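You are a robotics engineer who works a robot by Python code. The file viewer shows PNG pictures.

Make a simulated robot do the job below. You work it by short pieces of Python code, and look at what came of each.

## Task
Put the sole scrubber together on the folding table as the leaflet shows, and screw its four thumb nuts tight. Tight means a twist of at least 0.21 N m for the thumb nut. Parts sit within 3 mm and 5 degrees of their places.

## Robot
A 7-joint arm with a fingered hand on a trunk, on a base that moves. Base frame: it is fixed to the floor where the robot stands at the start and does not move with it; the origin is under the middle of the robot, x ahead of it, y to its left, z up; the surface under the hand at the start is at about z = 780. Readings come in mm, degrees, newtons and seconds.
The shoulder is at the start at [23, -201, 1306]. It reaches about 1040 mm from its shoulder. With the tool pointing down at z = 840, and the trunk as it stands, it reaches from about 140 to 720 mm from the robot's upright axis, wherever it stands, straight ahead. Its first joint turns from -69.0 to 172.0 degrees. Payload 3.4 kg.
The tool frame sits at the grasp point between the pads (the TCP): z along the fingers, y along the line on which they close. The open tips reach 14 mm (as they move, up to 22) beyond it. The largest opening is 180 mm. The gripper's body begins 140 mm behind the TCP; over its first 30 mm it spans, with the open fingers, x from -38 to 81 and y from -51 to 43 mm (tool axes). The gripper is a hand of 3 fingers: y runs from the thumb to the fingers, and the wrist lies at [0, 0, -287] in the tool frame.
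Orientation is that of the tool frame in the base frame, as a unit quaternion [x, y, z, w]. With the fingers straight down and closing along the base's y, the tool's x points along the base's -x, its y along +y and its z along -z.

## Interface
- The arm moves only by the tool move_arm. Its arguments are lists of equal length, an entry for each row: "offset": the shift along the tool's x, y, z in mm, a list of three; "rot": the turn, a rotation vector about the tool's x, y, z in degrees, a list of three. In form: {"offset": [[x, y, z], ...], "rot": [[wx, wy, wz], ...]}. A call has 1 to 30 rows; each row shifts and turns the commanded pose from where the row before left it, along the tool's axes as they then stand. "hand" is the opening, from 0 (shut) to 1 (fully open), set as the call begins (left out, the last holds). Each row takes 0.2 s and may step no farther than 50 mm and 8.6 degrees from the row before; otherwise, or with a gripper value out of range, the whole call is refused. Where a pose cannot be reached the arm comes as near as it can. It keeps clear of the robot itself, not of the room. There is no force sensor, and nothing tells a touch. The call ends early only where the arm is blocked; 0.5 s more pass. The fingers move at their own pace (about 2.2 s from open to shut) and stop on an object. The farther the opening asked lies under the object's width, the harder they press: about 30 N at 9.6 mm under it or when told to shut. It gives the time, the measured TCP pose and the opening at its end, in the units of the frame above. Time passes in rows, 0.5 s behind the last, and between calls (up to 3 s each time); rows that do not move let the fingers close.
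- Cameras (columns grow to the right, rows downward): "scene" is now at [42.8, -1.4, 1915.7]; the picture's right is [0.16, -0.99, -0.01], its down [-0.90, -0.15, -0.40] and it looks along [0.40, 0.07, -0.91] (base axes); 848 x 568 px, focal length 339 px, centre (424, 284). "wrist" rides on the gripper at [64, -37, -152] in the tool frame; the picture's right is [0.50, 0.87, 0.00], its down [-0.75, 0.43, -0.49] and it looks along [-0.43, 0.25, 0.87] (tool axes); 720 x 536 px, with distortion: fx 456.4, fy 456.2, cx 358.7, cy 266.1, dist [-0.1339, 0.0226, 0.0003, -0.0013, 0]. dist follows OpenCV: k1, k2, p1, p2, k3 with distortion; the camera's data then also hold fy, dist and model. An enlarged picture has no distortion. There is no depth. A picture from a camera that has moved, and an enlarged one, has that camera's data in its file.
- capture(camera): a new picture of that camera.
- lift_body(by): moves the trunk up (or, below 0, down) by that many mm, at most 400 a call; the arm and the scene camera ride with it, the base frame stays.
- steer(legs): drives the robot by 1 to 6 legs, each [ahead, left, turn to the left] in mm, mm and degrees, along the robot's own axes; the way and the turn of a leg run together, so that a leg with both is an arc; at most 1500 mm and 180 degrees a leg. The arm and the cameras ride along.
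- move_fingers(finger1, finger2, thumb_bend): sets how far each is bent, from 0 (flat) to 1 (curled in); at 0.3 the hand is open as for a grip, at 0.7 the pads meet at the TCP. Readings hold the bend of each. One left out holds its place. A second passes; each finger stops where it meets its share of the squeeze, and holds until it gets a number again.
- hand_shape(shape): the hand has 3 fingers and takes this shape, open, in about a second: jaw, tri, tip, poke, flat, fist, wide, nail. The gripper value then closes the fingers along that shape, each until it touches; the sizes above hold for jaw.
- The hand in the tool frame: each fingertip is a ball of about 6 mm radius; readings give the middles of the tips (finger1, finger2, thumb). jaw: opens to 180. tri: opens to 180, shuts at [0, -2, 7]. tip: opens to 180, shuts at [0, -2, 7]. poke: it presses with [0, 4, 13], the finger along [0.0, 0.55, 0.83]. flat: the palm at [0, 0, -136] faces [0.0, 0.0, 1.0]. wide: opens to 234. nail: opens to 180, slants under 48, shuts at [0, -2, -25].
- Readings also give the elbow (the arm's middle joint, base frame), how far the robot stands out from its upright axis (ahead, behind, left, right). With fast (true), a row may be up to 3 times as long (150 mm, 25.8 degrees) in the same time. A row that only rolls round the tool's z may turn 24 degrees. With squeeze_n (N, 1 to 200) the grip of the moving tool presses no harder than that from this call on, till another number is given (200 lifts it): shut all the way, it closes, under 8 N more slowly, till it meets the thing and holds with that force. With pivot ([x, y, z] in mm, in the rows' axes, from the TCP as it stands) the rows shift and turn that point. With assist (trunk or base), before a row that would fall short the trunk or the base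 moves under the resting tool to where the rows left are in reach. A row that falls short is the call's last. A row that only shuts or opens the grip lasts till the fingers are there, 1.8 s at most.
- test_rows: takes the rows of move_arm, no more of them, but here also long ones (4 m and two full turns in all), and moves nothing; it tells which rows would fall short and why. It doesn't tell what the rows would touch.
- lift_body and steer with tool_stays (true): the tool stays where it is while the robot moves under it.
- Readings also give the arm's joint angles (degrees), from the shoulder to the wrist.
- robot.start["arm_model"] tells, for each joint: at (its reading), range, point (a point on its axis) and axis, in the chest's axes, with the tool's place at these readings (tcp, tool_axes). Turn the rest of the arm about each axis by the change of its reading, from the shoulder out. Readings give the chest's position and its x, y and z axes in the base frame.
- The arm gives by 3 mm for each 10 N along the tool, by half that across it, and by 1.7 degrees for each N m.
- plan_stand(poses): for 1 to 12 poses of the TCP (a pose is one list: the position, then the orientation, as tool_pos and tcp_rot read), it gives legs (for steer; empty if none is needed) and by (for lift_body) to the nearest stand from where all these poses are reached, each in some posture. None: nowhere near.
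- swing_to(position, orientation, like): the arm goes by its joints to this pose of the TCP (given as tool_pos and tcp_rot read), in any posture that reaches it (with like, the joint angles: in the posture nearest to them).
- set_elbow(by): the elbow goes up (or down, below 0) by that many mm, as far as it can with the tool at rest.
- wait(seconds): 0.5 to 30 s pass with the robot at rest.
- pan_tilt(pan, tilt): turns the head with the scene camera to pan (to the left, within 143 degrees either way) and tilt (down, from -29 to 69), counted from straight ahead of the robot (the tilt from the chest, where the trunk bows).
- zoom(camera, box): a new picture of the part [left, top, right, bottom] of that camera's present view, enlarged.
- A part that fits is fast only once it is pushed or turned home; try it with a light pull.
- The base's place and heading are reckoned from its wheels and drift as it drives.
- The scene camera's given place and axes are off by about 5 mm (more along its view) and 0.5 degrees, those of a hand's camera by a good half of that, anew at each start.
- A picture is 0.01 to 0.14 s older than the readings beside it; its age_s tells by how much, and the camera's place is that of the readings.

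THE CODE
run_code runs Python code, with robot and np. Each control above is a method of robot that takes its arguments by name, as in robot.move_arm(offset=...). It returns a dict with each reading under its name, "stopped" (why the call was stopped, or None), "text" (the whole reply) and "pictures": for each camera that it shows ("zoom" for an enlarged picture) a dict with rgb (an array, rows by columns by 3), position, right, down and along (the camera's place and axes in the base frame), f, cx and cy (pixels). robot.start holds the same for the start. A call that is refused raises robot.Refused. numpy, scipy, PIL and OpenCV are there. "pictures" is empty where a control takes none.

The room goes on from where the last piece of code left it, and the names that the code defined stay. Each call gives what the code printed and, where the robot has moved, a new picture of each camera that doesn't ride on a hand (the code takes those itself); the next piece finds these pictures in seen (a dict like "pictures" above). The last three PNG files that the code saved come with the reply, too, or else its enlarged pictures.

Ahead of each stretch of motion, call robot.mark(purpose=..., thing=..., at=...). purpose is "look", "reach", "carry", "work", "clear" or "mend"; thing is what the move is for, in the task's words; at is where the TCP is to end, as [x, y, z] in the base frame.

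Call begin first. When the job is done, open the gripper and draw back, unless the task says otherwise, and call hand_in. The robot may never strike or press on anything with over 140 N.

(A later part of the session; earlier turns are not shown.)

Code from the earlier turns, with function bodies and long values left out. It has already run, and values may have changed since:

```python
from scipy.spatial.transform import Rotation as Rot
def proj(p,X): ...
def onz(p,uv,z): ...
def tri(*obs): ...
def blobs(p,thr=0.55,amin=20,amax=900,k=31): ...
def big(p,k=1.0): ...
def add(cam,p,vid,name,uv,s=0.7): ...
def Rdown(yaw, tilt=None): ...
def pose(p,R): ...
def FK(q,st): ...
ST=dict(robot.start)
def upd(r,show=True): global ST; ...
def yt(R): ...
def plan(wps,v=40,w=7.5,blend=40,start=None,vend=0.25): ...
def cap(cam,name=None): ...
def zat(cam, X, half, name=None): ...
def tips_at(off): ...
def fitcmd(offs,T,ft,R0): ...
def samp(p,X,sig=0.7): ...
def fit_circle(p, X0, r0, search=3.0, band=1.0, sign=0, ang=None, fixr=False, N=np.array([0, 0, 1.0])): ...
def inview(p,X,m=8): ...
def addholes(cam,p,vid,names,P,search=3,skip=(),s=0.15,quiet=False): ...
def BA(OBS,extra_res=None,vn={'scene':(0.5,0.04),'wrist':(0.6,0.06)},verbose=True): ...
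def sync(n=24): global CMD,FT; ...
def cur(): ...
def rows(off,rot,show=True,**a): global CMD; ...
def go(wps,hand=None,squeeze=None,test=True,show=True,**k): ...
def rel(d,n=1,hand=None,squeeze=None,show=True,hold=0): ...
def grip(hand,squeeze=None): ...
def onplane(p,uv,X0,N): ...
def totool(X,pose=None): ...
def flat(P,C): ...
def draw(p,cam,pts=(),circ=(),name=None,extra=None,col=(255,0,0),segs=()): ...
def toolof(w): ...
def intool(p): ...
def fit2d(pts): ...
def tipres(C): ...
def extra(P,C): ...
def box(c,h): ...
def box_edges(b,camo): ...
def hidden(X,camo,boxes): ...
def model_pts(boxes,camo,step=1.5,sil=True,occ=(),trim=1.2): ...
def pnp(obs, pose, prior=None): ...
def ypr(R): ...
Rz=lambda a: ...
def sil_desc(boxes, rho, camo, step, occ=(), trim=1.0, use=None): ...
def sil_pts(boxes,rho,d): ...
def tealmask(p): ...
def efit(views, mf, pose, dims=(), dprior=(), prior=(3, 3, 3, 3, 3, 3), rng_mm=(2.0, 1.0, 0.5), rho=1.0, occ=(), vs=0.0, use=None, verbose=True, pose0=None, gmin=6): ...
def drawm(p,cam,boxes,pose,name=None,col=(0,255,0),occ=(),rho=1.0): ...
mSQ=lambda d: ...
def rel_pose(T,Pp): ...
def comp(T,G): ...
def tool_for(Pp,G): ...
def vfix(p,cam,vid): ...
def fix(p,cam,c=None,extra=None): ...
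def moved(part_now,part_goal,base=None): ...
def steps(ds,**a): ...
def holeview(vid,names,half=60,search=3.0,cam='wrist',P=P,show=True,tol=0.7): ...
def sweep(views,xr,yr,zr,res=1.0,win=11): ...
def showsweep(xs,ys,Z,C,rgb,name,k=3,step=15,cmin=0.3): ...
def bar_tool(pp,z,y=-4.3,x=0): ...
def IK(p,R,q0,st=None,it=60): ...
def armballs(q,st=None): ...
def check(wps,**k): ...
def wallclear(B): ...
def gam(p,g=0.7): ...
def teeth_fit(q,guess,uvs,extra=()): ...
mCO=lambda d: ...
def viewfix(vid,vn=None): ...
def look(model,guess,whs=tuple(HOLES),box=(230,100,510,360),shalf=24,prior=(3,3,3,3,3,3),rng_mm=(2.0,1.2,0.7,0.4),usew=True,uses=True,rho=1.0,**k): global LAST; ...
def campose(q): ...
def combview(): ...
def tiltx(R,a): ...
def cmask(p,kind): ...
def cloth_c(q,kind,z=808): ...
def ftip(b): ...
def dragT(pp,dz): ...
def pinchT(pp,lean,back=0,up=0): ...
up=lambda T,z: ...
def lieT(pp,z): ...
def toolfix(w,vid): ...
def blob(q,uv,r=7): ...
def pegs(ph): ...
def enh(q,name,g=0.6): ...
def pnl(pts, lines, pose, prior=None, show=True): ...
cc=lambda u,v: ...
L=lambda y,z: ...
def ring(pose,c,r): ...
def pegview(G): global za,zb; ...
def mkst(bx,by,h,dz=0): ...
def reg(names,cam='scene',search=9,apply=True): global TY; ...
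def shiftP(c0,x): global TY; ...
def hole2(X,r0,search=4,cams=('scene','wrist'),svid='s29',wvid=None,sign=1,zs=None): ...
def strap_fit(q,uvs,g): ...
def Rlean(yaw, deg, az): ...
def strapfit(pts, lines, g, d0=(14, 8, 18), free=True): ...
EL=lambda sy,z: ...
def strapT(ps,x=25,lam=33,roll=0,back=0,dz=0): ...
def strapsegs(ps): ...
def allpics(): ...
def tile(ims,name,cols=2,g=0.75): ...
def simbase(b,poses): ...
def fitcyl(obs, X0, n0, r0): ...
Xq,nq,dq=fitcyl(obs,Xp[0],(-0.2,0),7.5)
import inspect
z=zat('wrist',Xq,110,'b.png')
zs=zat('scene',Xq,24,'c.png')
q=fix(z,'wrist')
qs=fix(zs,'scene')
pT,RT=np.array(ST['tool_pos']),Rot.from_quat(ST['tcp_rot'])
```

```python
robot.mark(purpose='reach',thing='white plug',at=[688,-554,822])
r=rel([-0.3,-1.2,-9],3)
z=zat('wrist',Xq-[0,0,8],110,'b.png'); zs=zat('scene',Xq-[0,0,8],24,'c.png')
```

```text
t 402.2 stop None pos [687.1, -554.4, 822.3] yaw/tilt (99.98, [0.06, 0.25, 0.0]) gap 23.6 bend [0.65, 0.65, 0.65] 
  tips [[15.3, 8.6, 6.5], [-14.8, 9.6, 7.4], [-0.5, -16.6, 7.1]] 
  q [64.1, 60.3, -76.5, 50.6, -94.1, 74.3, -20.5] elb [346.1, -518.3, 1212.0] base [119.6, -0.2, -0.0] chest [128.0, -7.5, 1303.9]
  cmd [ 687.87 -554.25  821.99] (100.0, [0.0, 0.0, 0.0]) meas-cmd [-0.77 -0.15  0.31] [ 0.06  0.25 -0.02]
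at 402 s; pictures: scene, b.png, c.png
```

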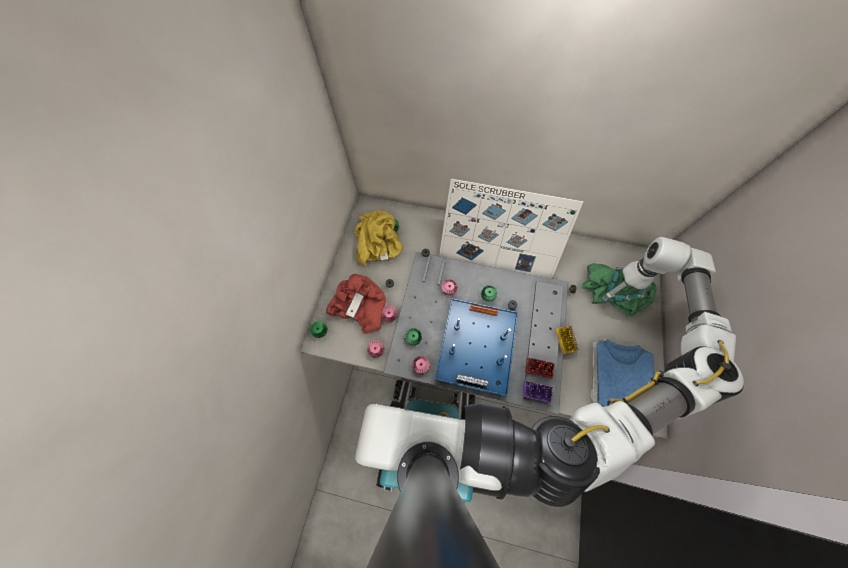

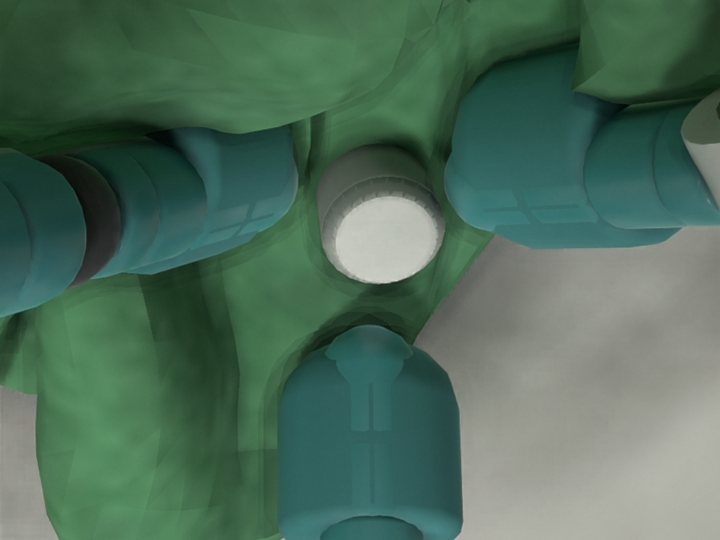

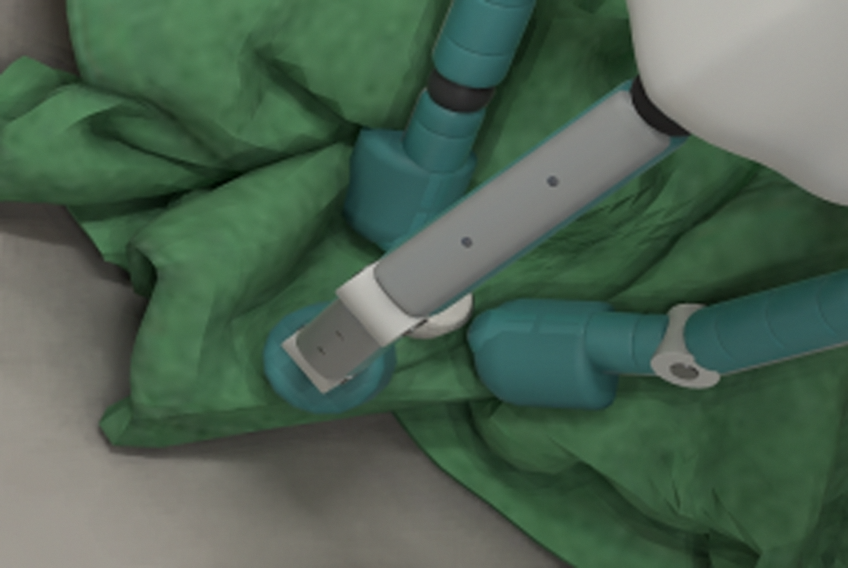

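```python
robot.mark(purpose='reach',thing='white plug',at=[687,-555,814])
r=rel([-0.5,-0.8,-8],3)
z=zat('wrist',Xq-[0,0,16],110,'b.png'); zs=zat('scene',Xq-[0,0,16],24,'c.png')
```

```text
t 403.4 stop None pos [687.3, -555.1, 815.7] yaw/tilt (99.82, [0.07, 0.09, 0.0]) gap 24.3 bend [0.65, 0.65, 0.65] 
  tips [[15.3, 8.6, 6.5], [-14.8, 9.6, 7.4], [-0.6, -17.7, 7.7]] 
  q [63.5, 59.9, -76.5, 49.7, -93.9, 73.5, -21.0] elb [343.4, -516.1, 1210.0] base [119.6, -0.2, -0.0] chest [127.8, -7.2, 1303.9]
  cmd [ 687.37 -555.05  813.99] (100.0, [0.0, 0.0, 0.0]) meas-cmd [-0.07 -0.05  1.71] [ 0.07  0.09 -0.18]
at 404 s; pictures: scene, b.png, c.png
```

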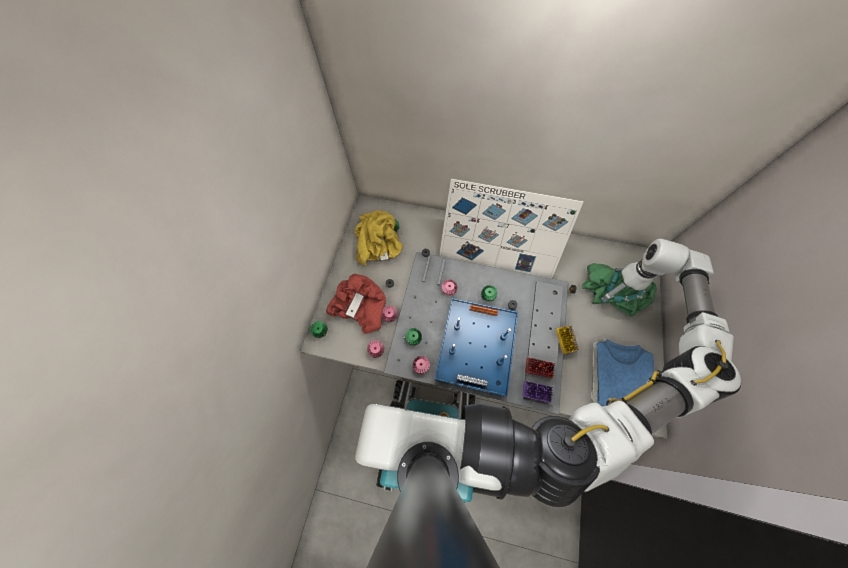

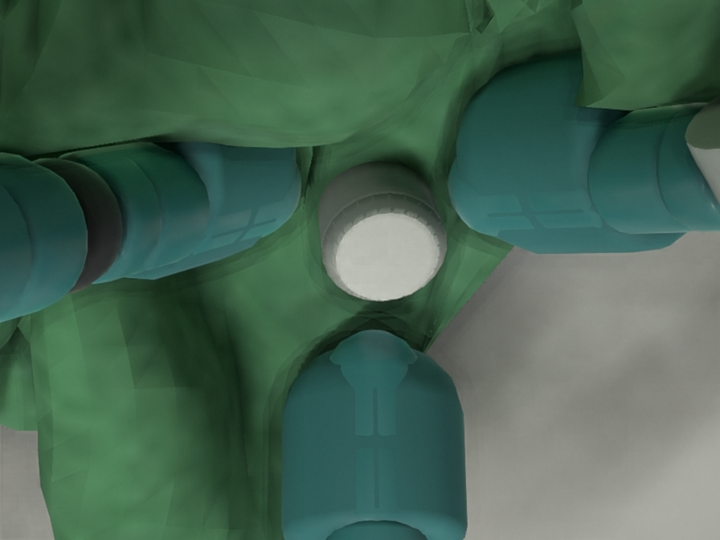

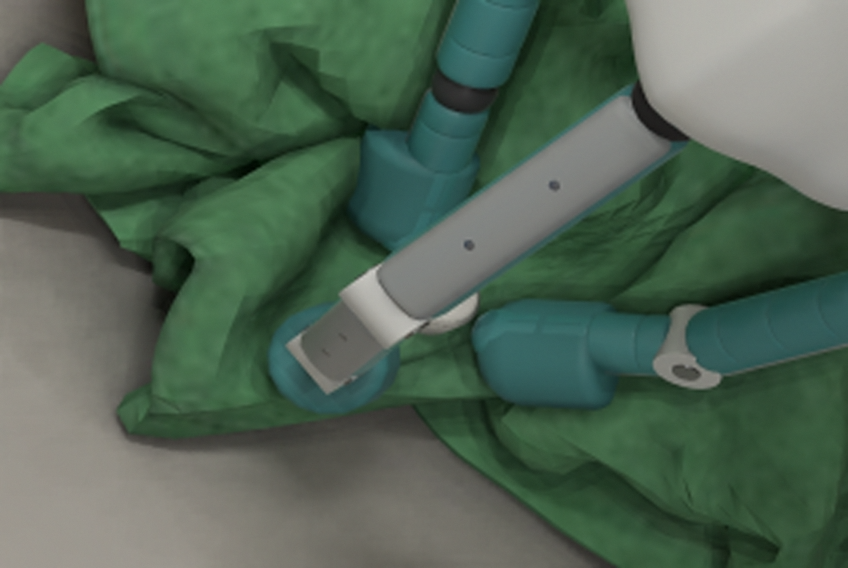

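```python
q=fix(z,'wrist'); qs=fix(zs,'scene'); pT,RT=toolof(cap('wrist'))
print(pT)
for zz in [806,809,812,815]:
    X=onz(q,(387.5,256),zz)
    print(zz,X,RT.inv().apply(X-pT),proj(qs,X), np.linalg.norm(X-q['position'])*105.5/q['f'])
tips=[pT+RT.apply(t) for t in ST['fingertips']]
X=onz(q,(387.5,256),811.5)
a=np.linspace(0,6.3,40); rg=lambda c,r:np.c_[c[0]+r*np.cos(a),c[1]+r*np.sin(a),c[2]+0*a]
draw(q,None,circ=[(t,6) for t in tips],segs=[rg(X,6.2),rg(X-[0,0,2],7.3),rg(X-[0,0,10],7.3)],name='b.png')
draw(qs,None,circ=[(t,6) for t in tips],segs=[rg(X,6.2),rg(X-[0,0,2],7.3),rg(X-[0,0,10],7.3)],name='c.png');
```

```text
[ 686.93 -553.32  814.86]
806 [ 685.3  -553.79  806.  ] [0.2  1.65 8.87] [415.96 310.84] 12.963278707426893
809 [ 686.29 -554.78  809.  ] [1.34 0.85 5.86] [427.18 302.33] 12.725309299232782
812 [ 687.29 -555.77  812.  ] [2.48 0.06 2.86] [438.44 293.78] 12.487339891038665
815 [ 688.28 -556.76  815.  ] [ 3.63 -0.74 -0.15] [449.75 285.2 ] 12.249370482844554
at 404 s; pictures: b.png, c.png
```

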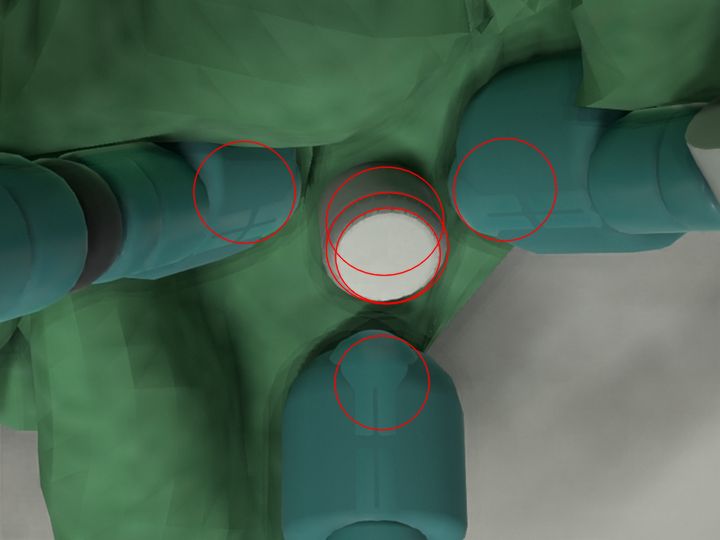

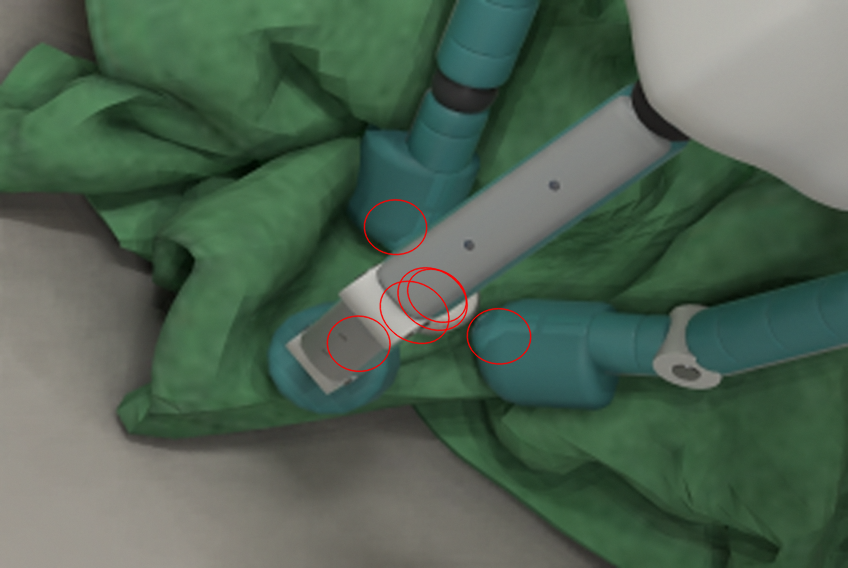

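```python
robot.mark(purpose='reach',thing='white plug',at=[687,-556,812])
r=rel([0,-0.7,-2],1,show=False)
r=rel([0,0,0],1,hand=0.03,squeeze=25,hold=8)
z=zat('wrist',Xq-[0,0,18],110,'b.png'); zs=zat('scene',Xq-[0,0,18],24,'c.png')
```

```text
t 406.3 stop None pos [688.6, -555.0, 812.4] yaw/tilt (99.98, [0.15, 0.18, 0.0]) gap 12.1 bend [0.67, 0.69, 0.67] 
  tips [[8.4, 9.5, 6.5], [-7.8, 2.8, 6.4], [-0.1, -9.3, 5.8]] 
  q [63.2, 59.8, -76.4, 49.4, -93.8, 73.3, -21.3] elb [345.1, -515.0, 1209.8] base [119.6, -0.2, -0.0] chest [129.4, -7.0, 1303.8]
  cmd [ 687.37 -555.75  811.99] (100.0, [0.0, 0.0, 0.0]) meas-cmd [1.23 0.75 0.41] [ 0.15  0.18 -0.02]
at 407 s; pictures: scene, b.png, c.png
```

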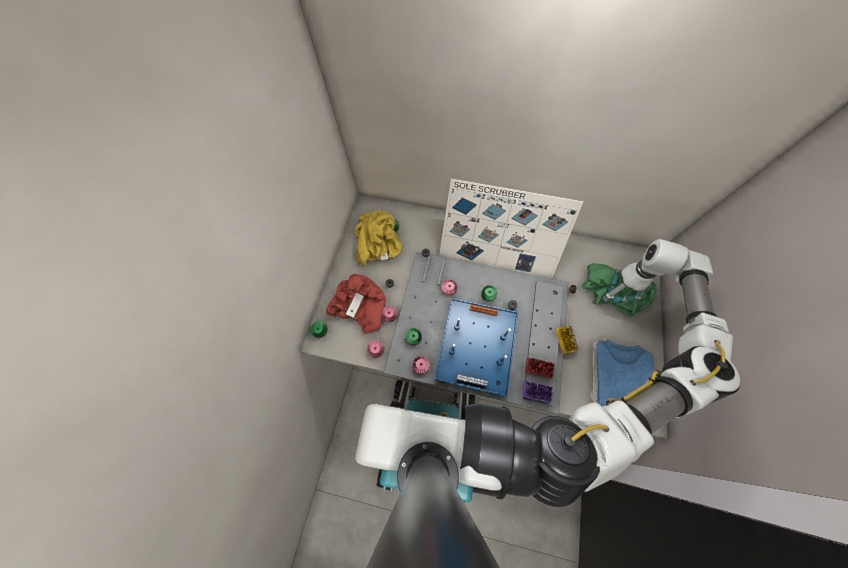

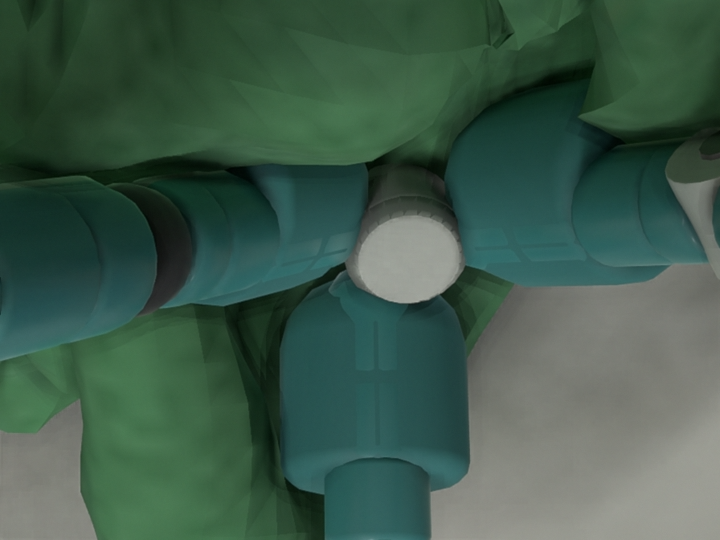

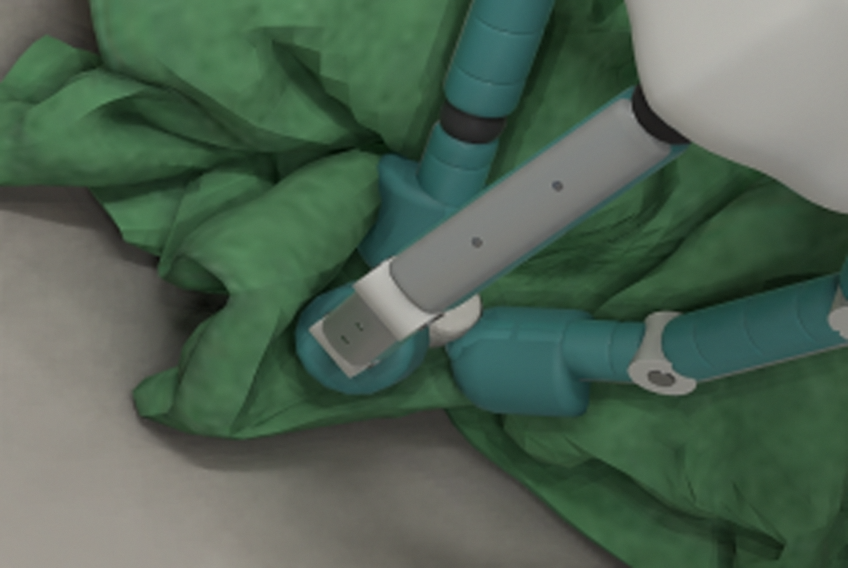

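```python
robot.mark(purpose='carry',thing='white plug',at=[687,-556,872])
r=rel([0,0,60],8)
p,R=cur()
w=cap('wrist','a.png'); z=zat('wrist',p-[0,0,10],110,'b.png'); zs=zat('scene',p-[0,0,30],45,'c.png')
```

```text
t 409.7 stop None pos [687.6, -556.1, 869.7] yaw/tilt (99.98, [0.06, 0.25, 0.0]) gap 12.1 bend [0.67, 0.69, 0.67] 
  tips [[9.3, 9.7, 7.0], [-7.8, 2.8, 6.4], [-0.1, -9.3, 5.8]] 
  q [67.9, 63.1, -75.7, 55.0, -95.1, 79.2, -18.8] elb [335.1, -529.6, 1232.6] base [119.6, -0.2, -0.0] chest [128.4, -6.8, 1304.9]
  cmd [ 687.37 -555.75  871.99] (100.0, [0.0, 0.0, 0.0]) meas-cmd [ 0.23 -0.35 -2.29] [ 0.06  0.25 -0.02]
at 411 s; pictures: scene, a.png, b.png, c.png
```

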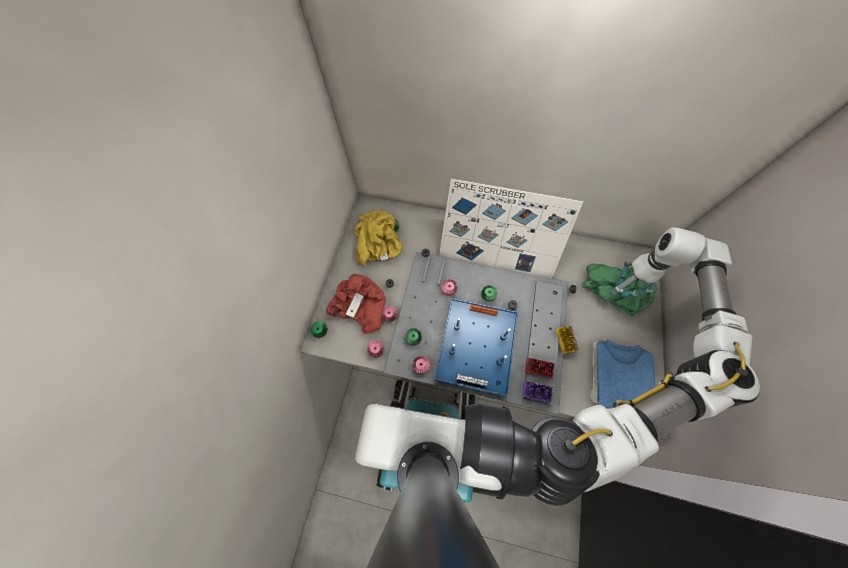

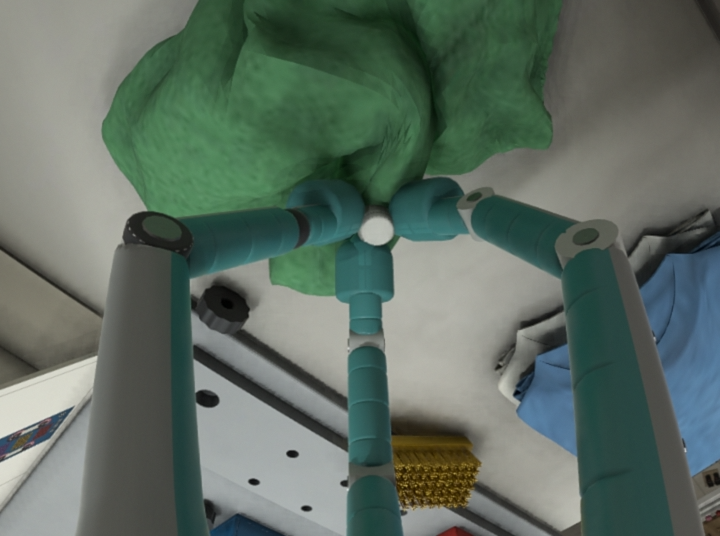

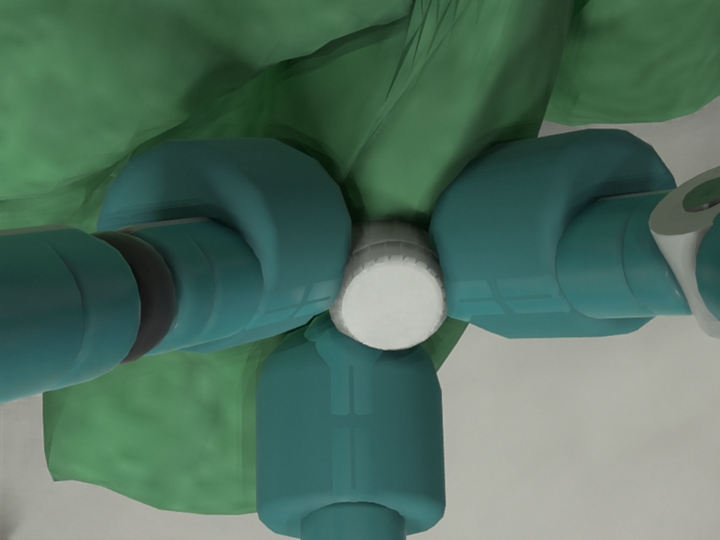

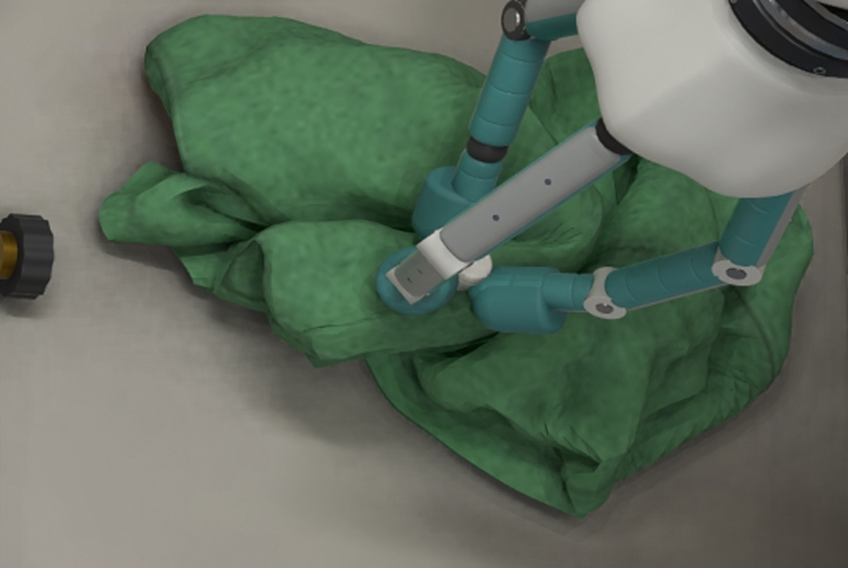

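```python
robot.mark(purpose='carry',thing='white plug',at=[690,-556,1000])
wps=[([690,-556,1000],Rdown(100))]
check(wps,v=20)
r=go(wps,v=20)
p,R=cur()
w=cap('wrist','a.png'); z=zat('wrist',p-[0,0,10],110,'b.png'); zs=zat('scene',p-[0,0,70],65,'c.png')
```

```text
rows 9 q end [ 79.  66. -74.  59. -97.  93. -17.] err 0.0 clear {'right': (85, 'wrist'), 'left': (717, 'upper'), 'far': (164, 'cam'), 'table': (226, 'hand')} | every row is in reach
t 414.0 stop None pos [690.2, -557.1, 999.8] yaw/tilt (99.82, [0.07, 0.09, 0.0]) gap 11.0 bend [0.67, 0.7, 0.68] 
  tips [[8.0, 11.3, 7.2], [-8.7, 0.4, 6.3], [-0.1, -9.3, 5.8]] 
  q [79.2, 65.7, -72.9, 59.2, -97.8, 93.2, -17.2] elb [330.5, -538.1, 1275.4] base [119.6, -0.2, -0.0] chest [128.5, -7.0, 1304.9]
  cmd [ 690. -556. 1000.] (100.0, [0.0, 0.0, 0.0]) meas-cmd [ 0.2 -1.1 -0.2] [ 0.07  0.09 -0.18]
at 415 s; pictures: scene, a.png, b.png, c.png
```

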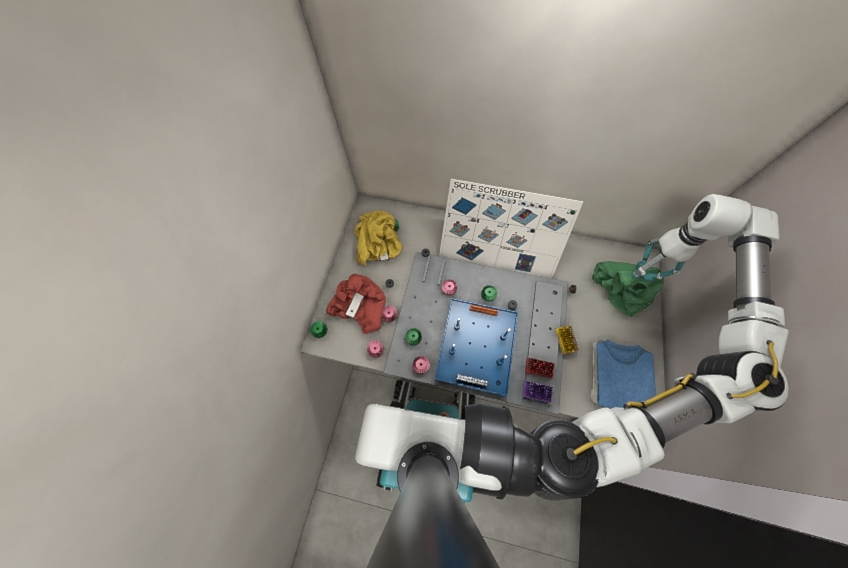

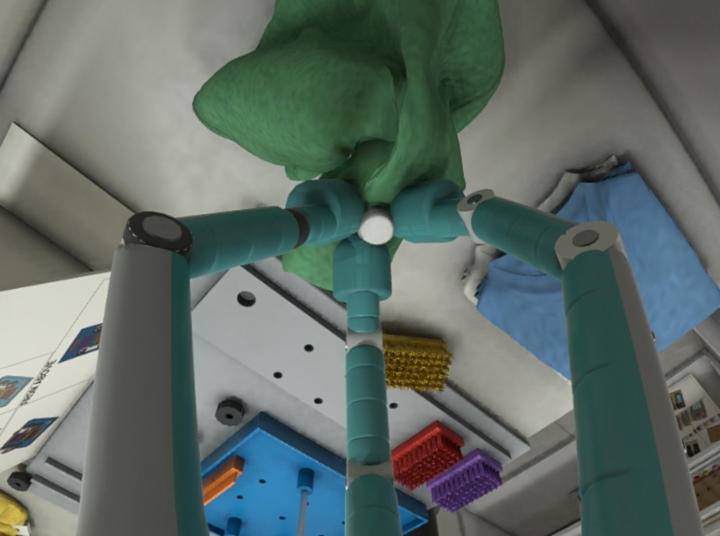

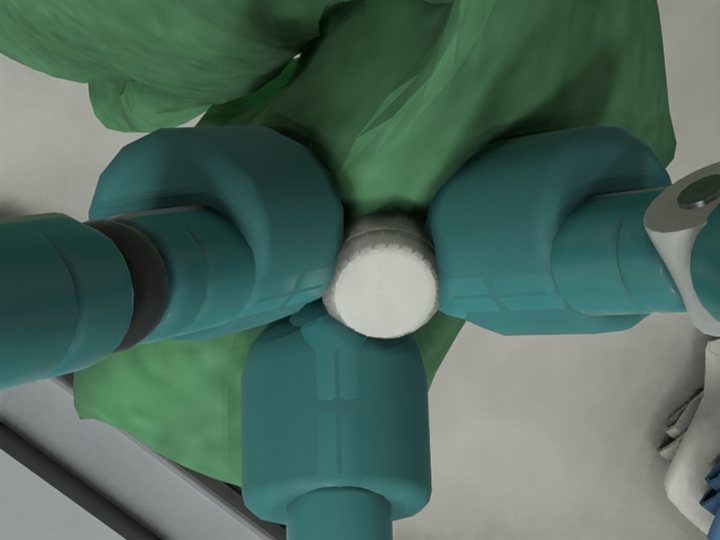

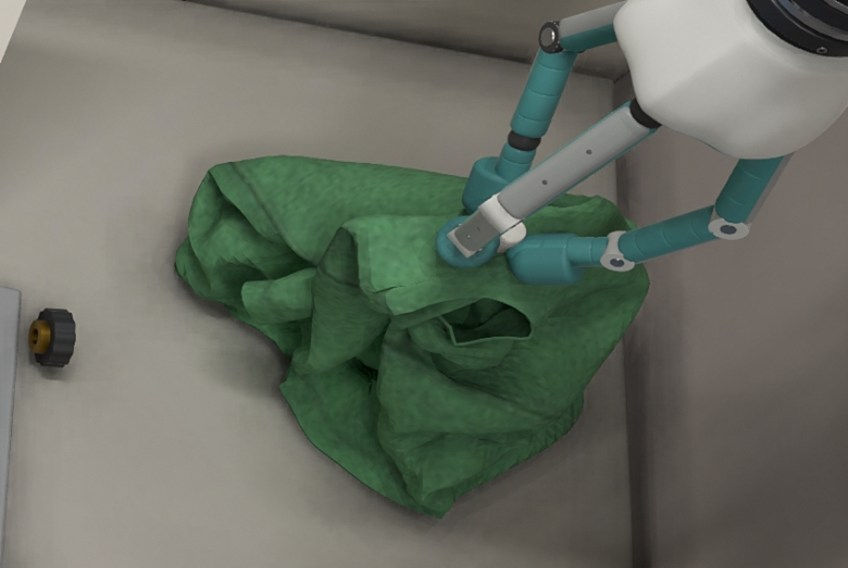

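```python
wps=[([730,-560,1130],Rlean(100,40,20))]
check(wps,v=20,w=5)
wps=[([730,-540,1130],Rlean(100,45,55))]
check(wps,v=20,w=5)
```

```text
rows 11 q end [ 71.  86. -64.  76. -71.  61. -25.] err 0.1 clear {'right': (11, 'wrist'), 'left': (721, 'upper'), 'far': (167, 'cam'), 'table': (352, 'hand')} | every row is in reach
rows 12 q end [ 70.  72. -58.  47. -59.  88. -36.] err 0.1 clear {'right': (-51, 'wrist'), 'left': (720, 'upper'), 'far': (165, 'cam'), 'table': (352, 'hand')} | every row is in reach
at 415 s; pictures: scene
```

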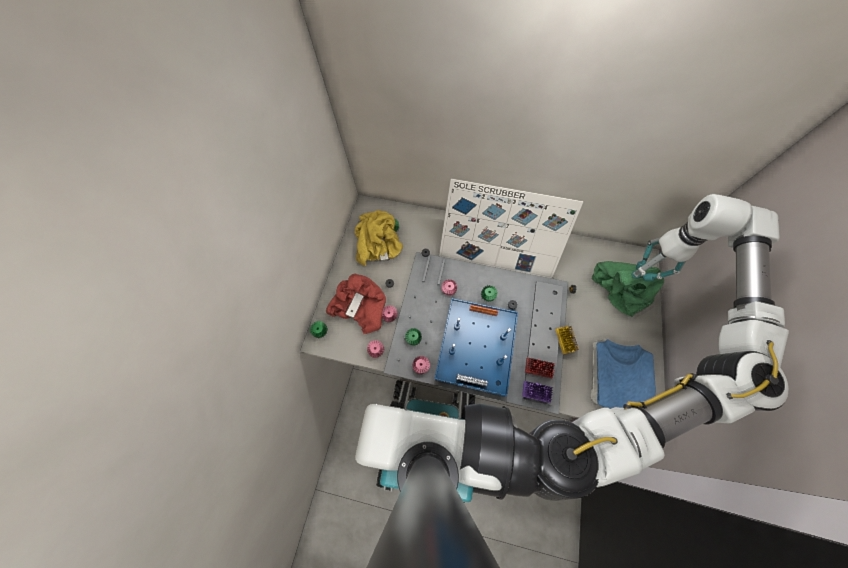

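```python
wps=[([730,-560,1120],Rlean(100,35,-10))]
check(wps,v=20,w=5)
robot.mark(purpose='work',thing='white plug (free it from the green shirt)',at=[730,-560,1120])
r=go(wps,v=20,w=5)
p,R=cur()
w=cap('wrist','a.png'); z=zat('wrist',p-[0,0,10],110,'b.png'); zs=zat('scene',p-[0,0,110],80,'c.png')
```

```text
rows 10 q end [  79.   84.  -67.   88. -100.   67.   -6.] err 0.1 clear {'right': (58, 'elbow'), 'left': (721, 'upper'), 'far': (167, 'cam'), 'table': (353, 'hand')} | every row is in reach
t 417.3 stop None pos [731.0, -560.1, 1119.9] yaw/tilt (99.96, [-6.0, -34.49, -0.0]) gap 8.7 bend [0.68, 0.7, 0.68] 
  tips [[4.4, 11.7, 7.1], [-7.9, -2.0, 6.2], [-0.1, -9.3, 5.8]] 
  q [77.7, 83.7, -65.6, 87.9, -100.6, 67.4, -5.3] elb [218.9, -577.1, 1299.6] base [119.6, -0.2, -0.0] chest [127.5, -7.0, 1303.4]
  cmd [ 730. -560. 1120.] (100.0, [-6.08, -34.47, -0.0]) meas-cmd [ 1.  -0.1 -0.1] [ 0.09 -0.03 -0.01]
at 419 s; pictures: scene, a.png, b.png, c.png
```

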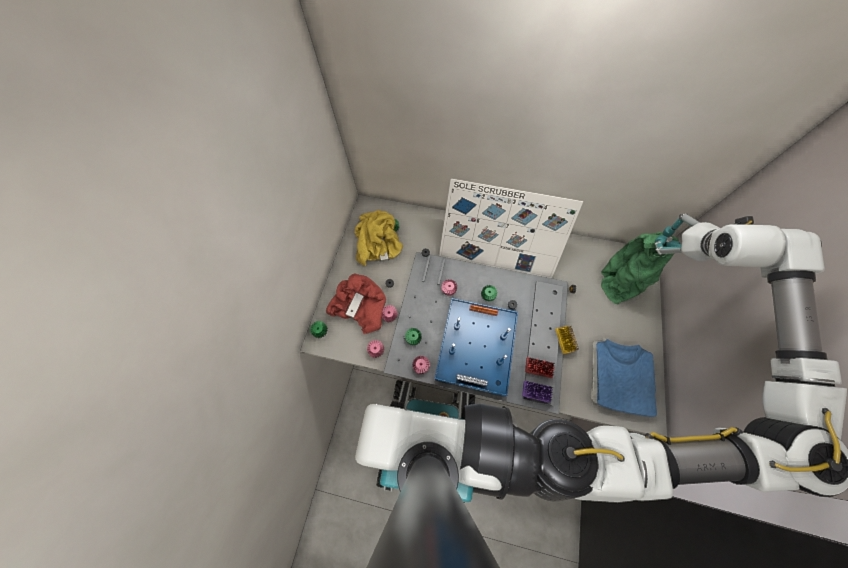

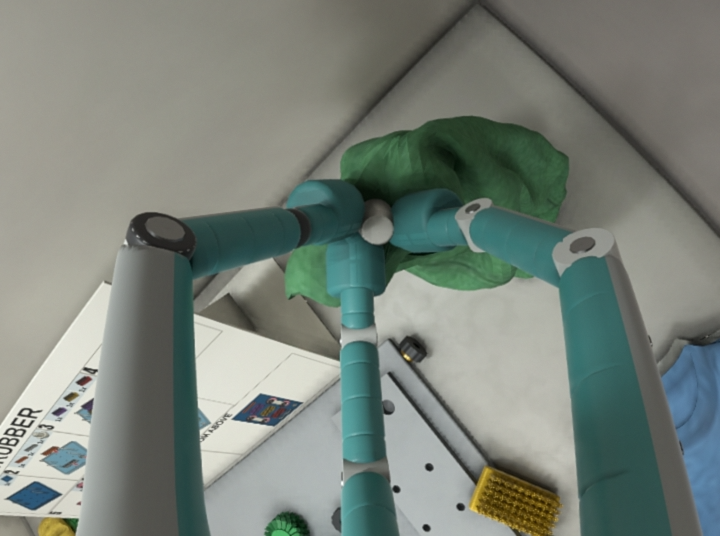

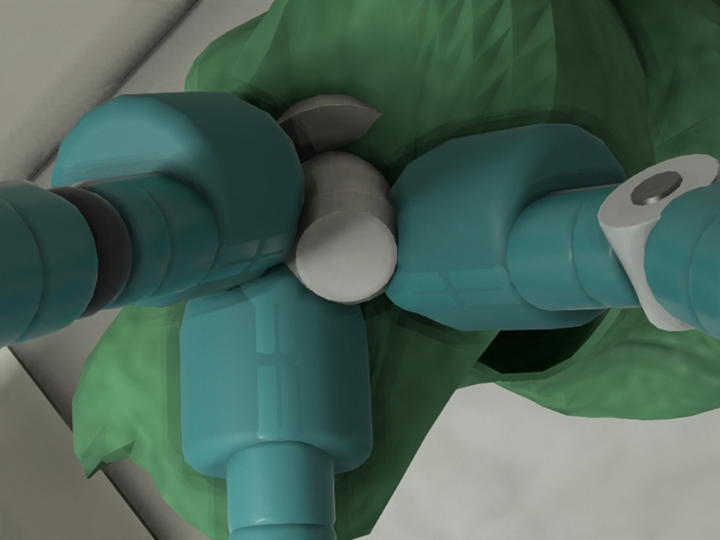

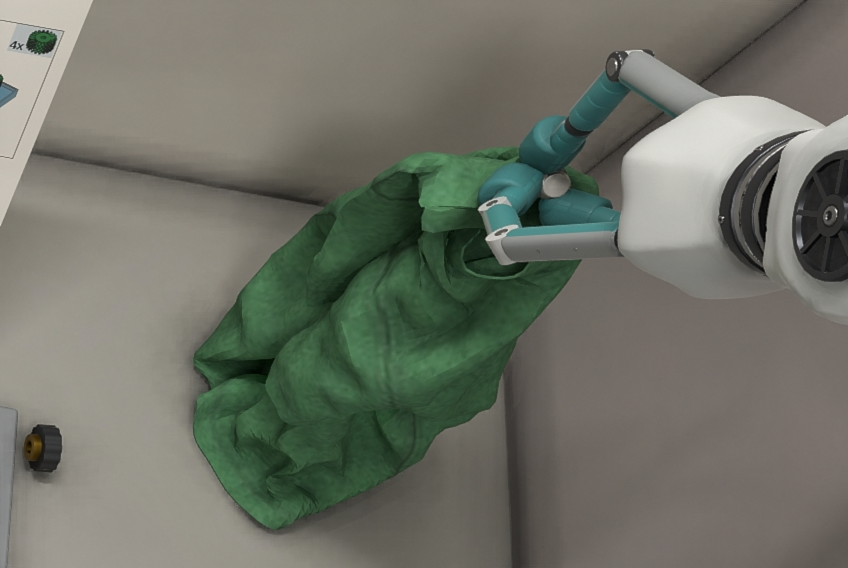

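```python
p,R=cur()
z=zat('wrist',p+R.apply([0,0,10]),70,'b.png'); zs=zat('scene',p-[0,0,10],25,'c.png')
s=fix(cap('scene'),'scene')
for zz in (780,820,860): print(onz(s,(615,303),zz))
for d in ([0,0,100],[0,0,150]):
    check([(p+d,R)])
```

```text
[ 674.11 -582.82  780.  ]
[ 656.01 -562.43  820.  ]
[ 637.9  -542.03  860.  ]
rows 5 q end [  87.   80.  -60.   83. -101.   82.   -8.] err 0.1 clear {'right': (60, 'elbow'), 'left': (729, 'upper'), 'far': (226, 'cam'), 'table': (452, 'hand')} | every row is in reach
rows 7 q end [  92.   76.  -58.   80. -103.   89.  -10.] err 0.1 clear {'right': (59, 'elbow'), 'left': (727, 'upper'), 'far': (226, 'cam'), 'table': (450, 'hand')} | every row is in reach
at 424 s; pictures: scene, b.png, c.png
```

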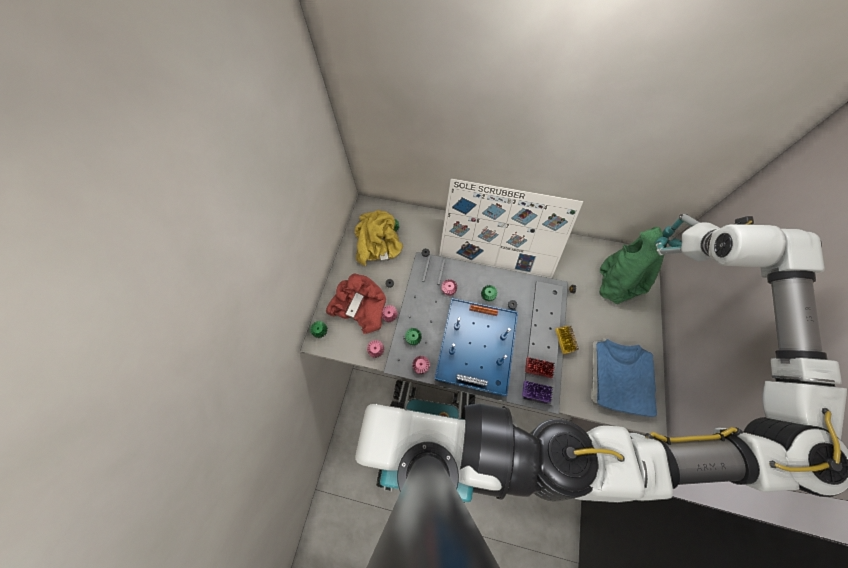

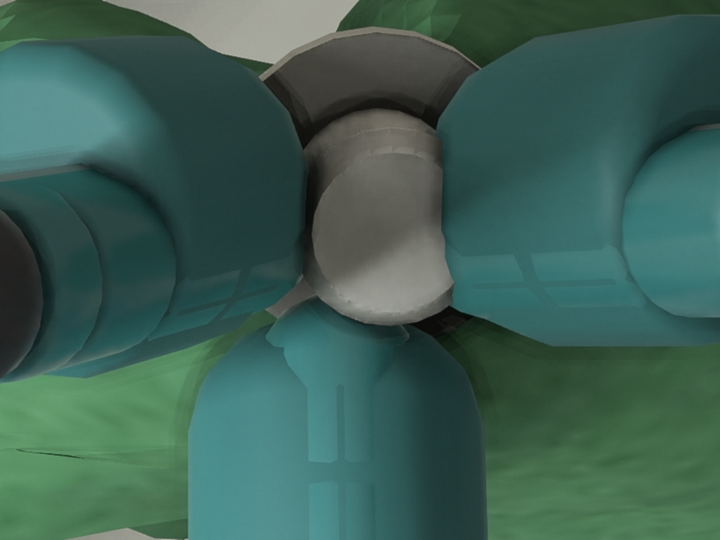

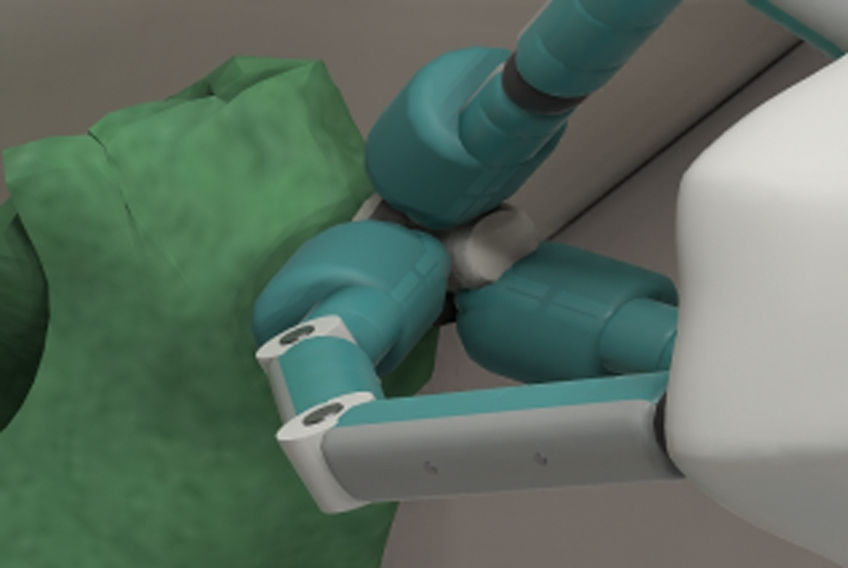

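```python
w=cap('wrist','a.png'); z=zat('wrist',p+R.apply([0,0,10]),70,'b.png'); zs=zat('scene',p-[0,0,110],80,'c.png')
```

```text
at 425 s; pictures: a.png, b.png, c.png
```

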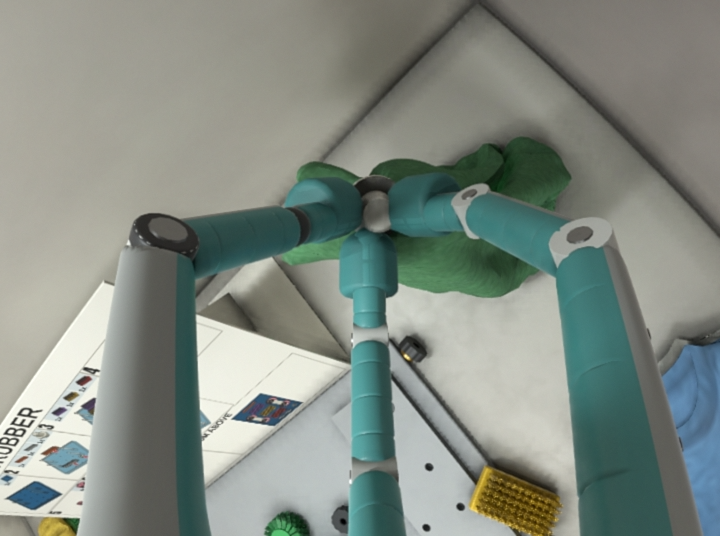

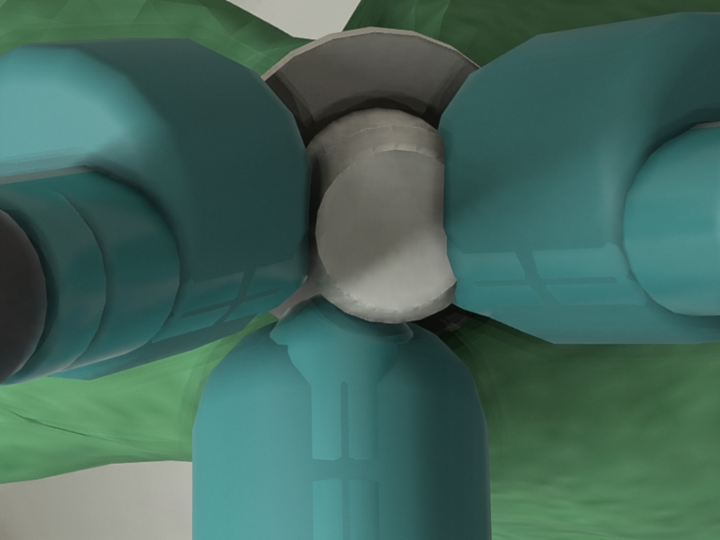

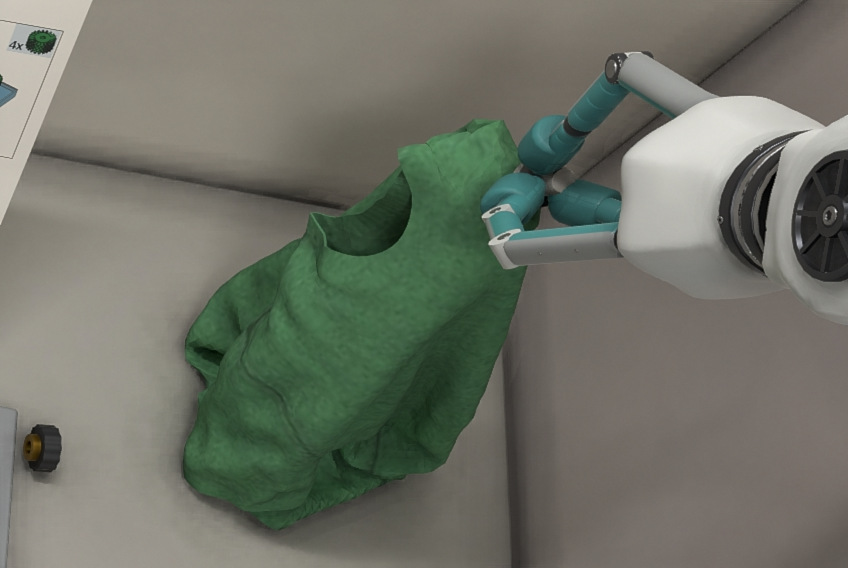

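```python
wps=[([745,-580,1120],Rlean(100,3,-10))]
check(wps,v=12,w=4)
robot.mark(purpose='work',thing='white plug (free it from the green shirt)',at=[745,-580,1120])
r=go(wps,v=12,w=4)
p,R=cur()
w=cap('wrist','a.png'); z=zat('wrist',p+R.apply([0,0,10]),70,'b.png'); zs=zat('scene',p-[0,0,110],80,'c.png')
```

```text
rows 11 q end [  93.   55.  -69.   40. -107.  103.  -27.] err 0.2 clear {'right': (61, 'elbow'), 'left': (708, 'upper'), 'far': (115, 'cam'), 'table': (438, 'hand')} | every row is in reach
t 429.1 stop None pos [744.6, -580.4, 1120.8] yaw/tilt (99.98, [-0.57, -2.81, -0.0]) gap 5.7 bend [0.67, 0.7, 0.68] 
  tips [[10.2, 7.5, 7.7], [-5.5, 4.2, 7.0], [0.4, -9.5, 7.2]] 
  q [92.2, 55.8, -68.4, 40.6, -107.3, 102.3, -27.3] elb [385.9, -502.3, 1329.0] base [119.6, -0.2, -0.0] chest [128.4, -6.8, 1309.2]
  cmd [ 745. -580. 1120.] (100.0, [-0.52, -2.95, -0.0]) meas-cmd [-0.4 -0.4  0.8] [-0.05  0.14 -0.02]
at 430 s; pictures: scene, a.png, b.png, c.png
```

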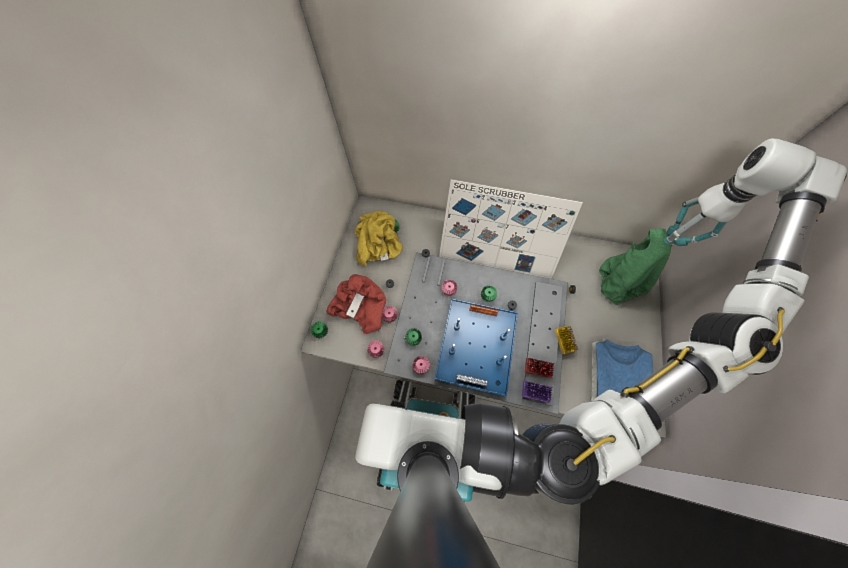

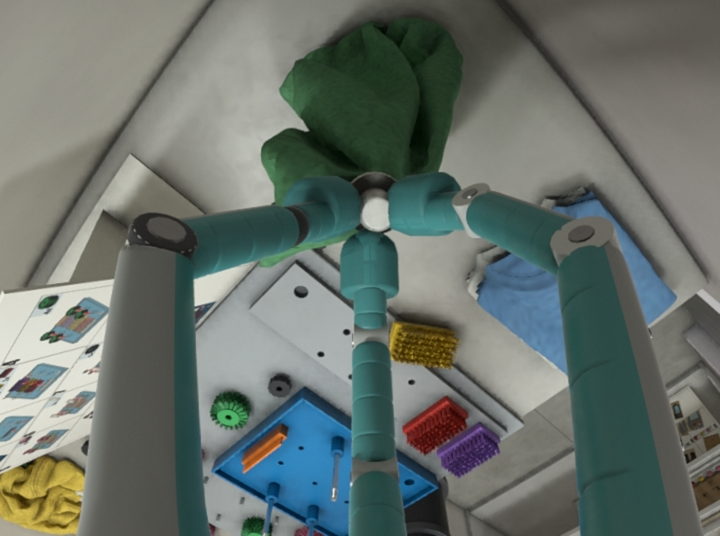

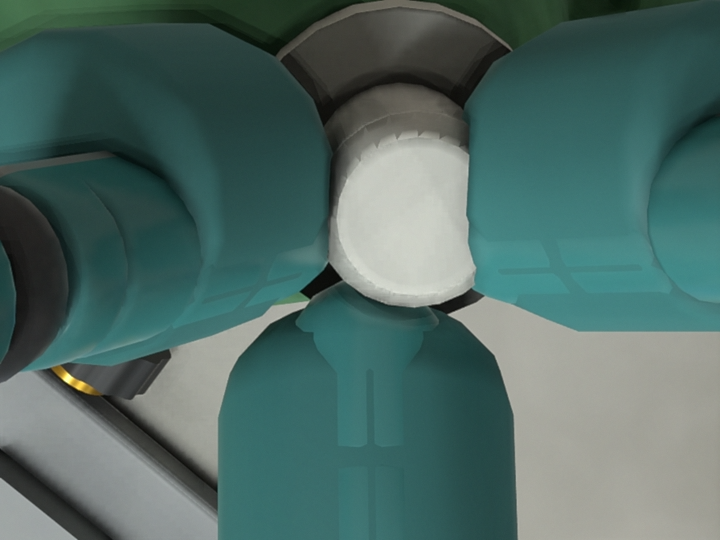

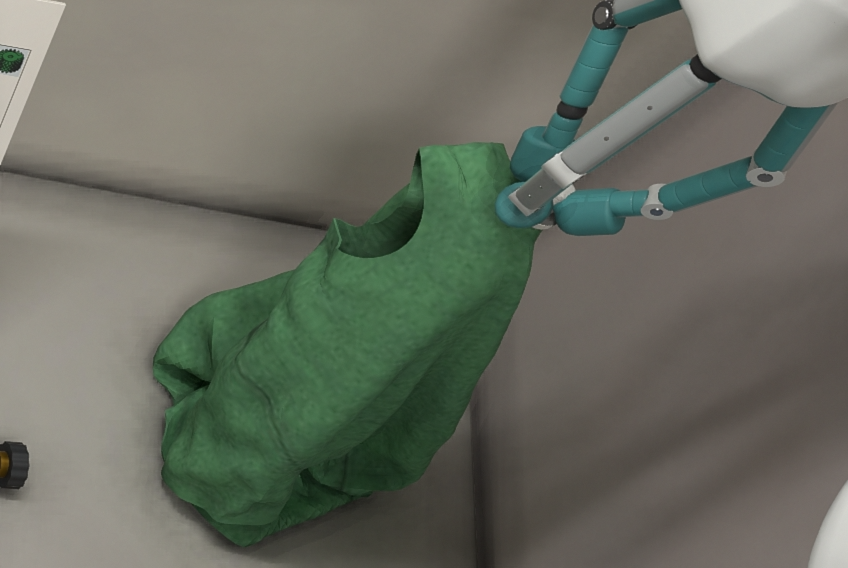

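```python
zs=zat('scene',p-[0,0,20],18,'c.png'); enh(zs,'b.png',0.6); z=zat('wrist',p+R.apply([0,0,25]),90,'a.png'); print(robot.wait(seconds=0.5)['fingertips'])
```

```text
[[10.2, 7.5, 7.7], [-5.9, 3.1, 7.0], [-0.5, -10.1, 8.0]]
at 431 s; pictures: scene, c.png, b.png, a.png
```

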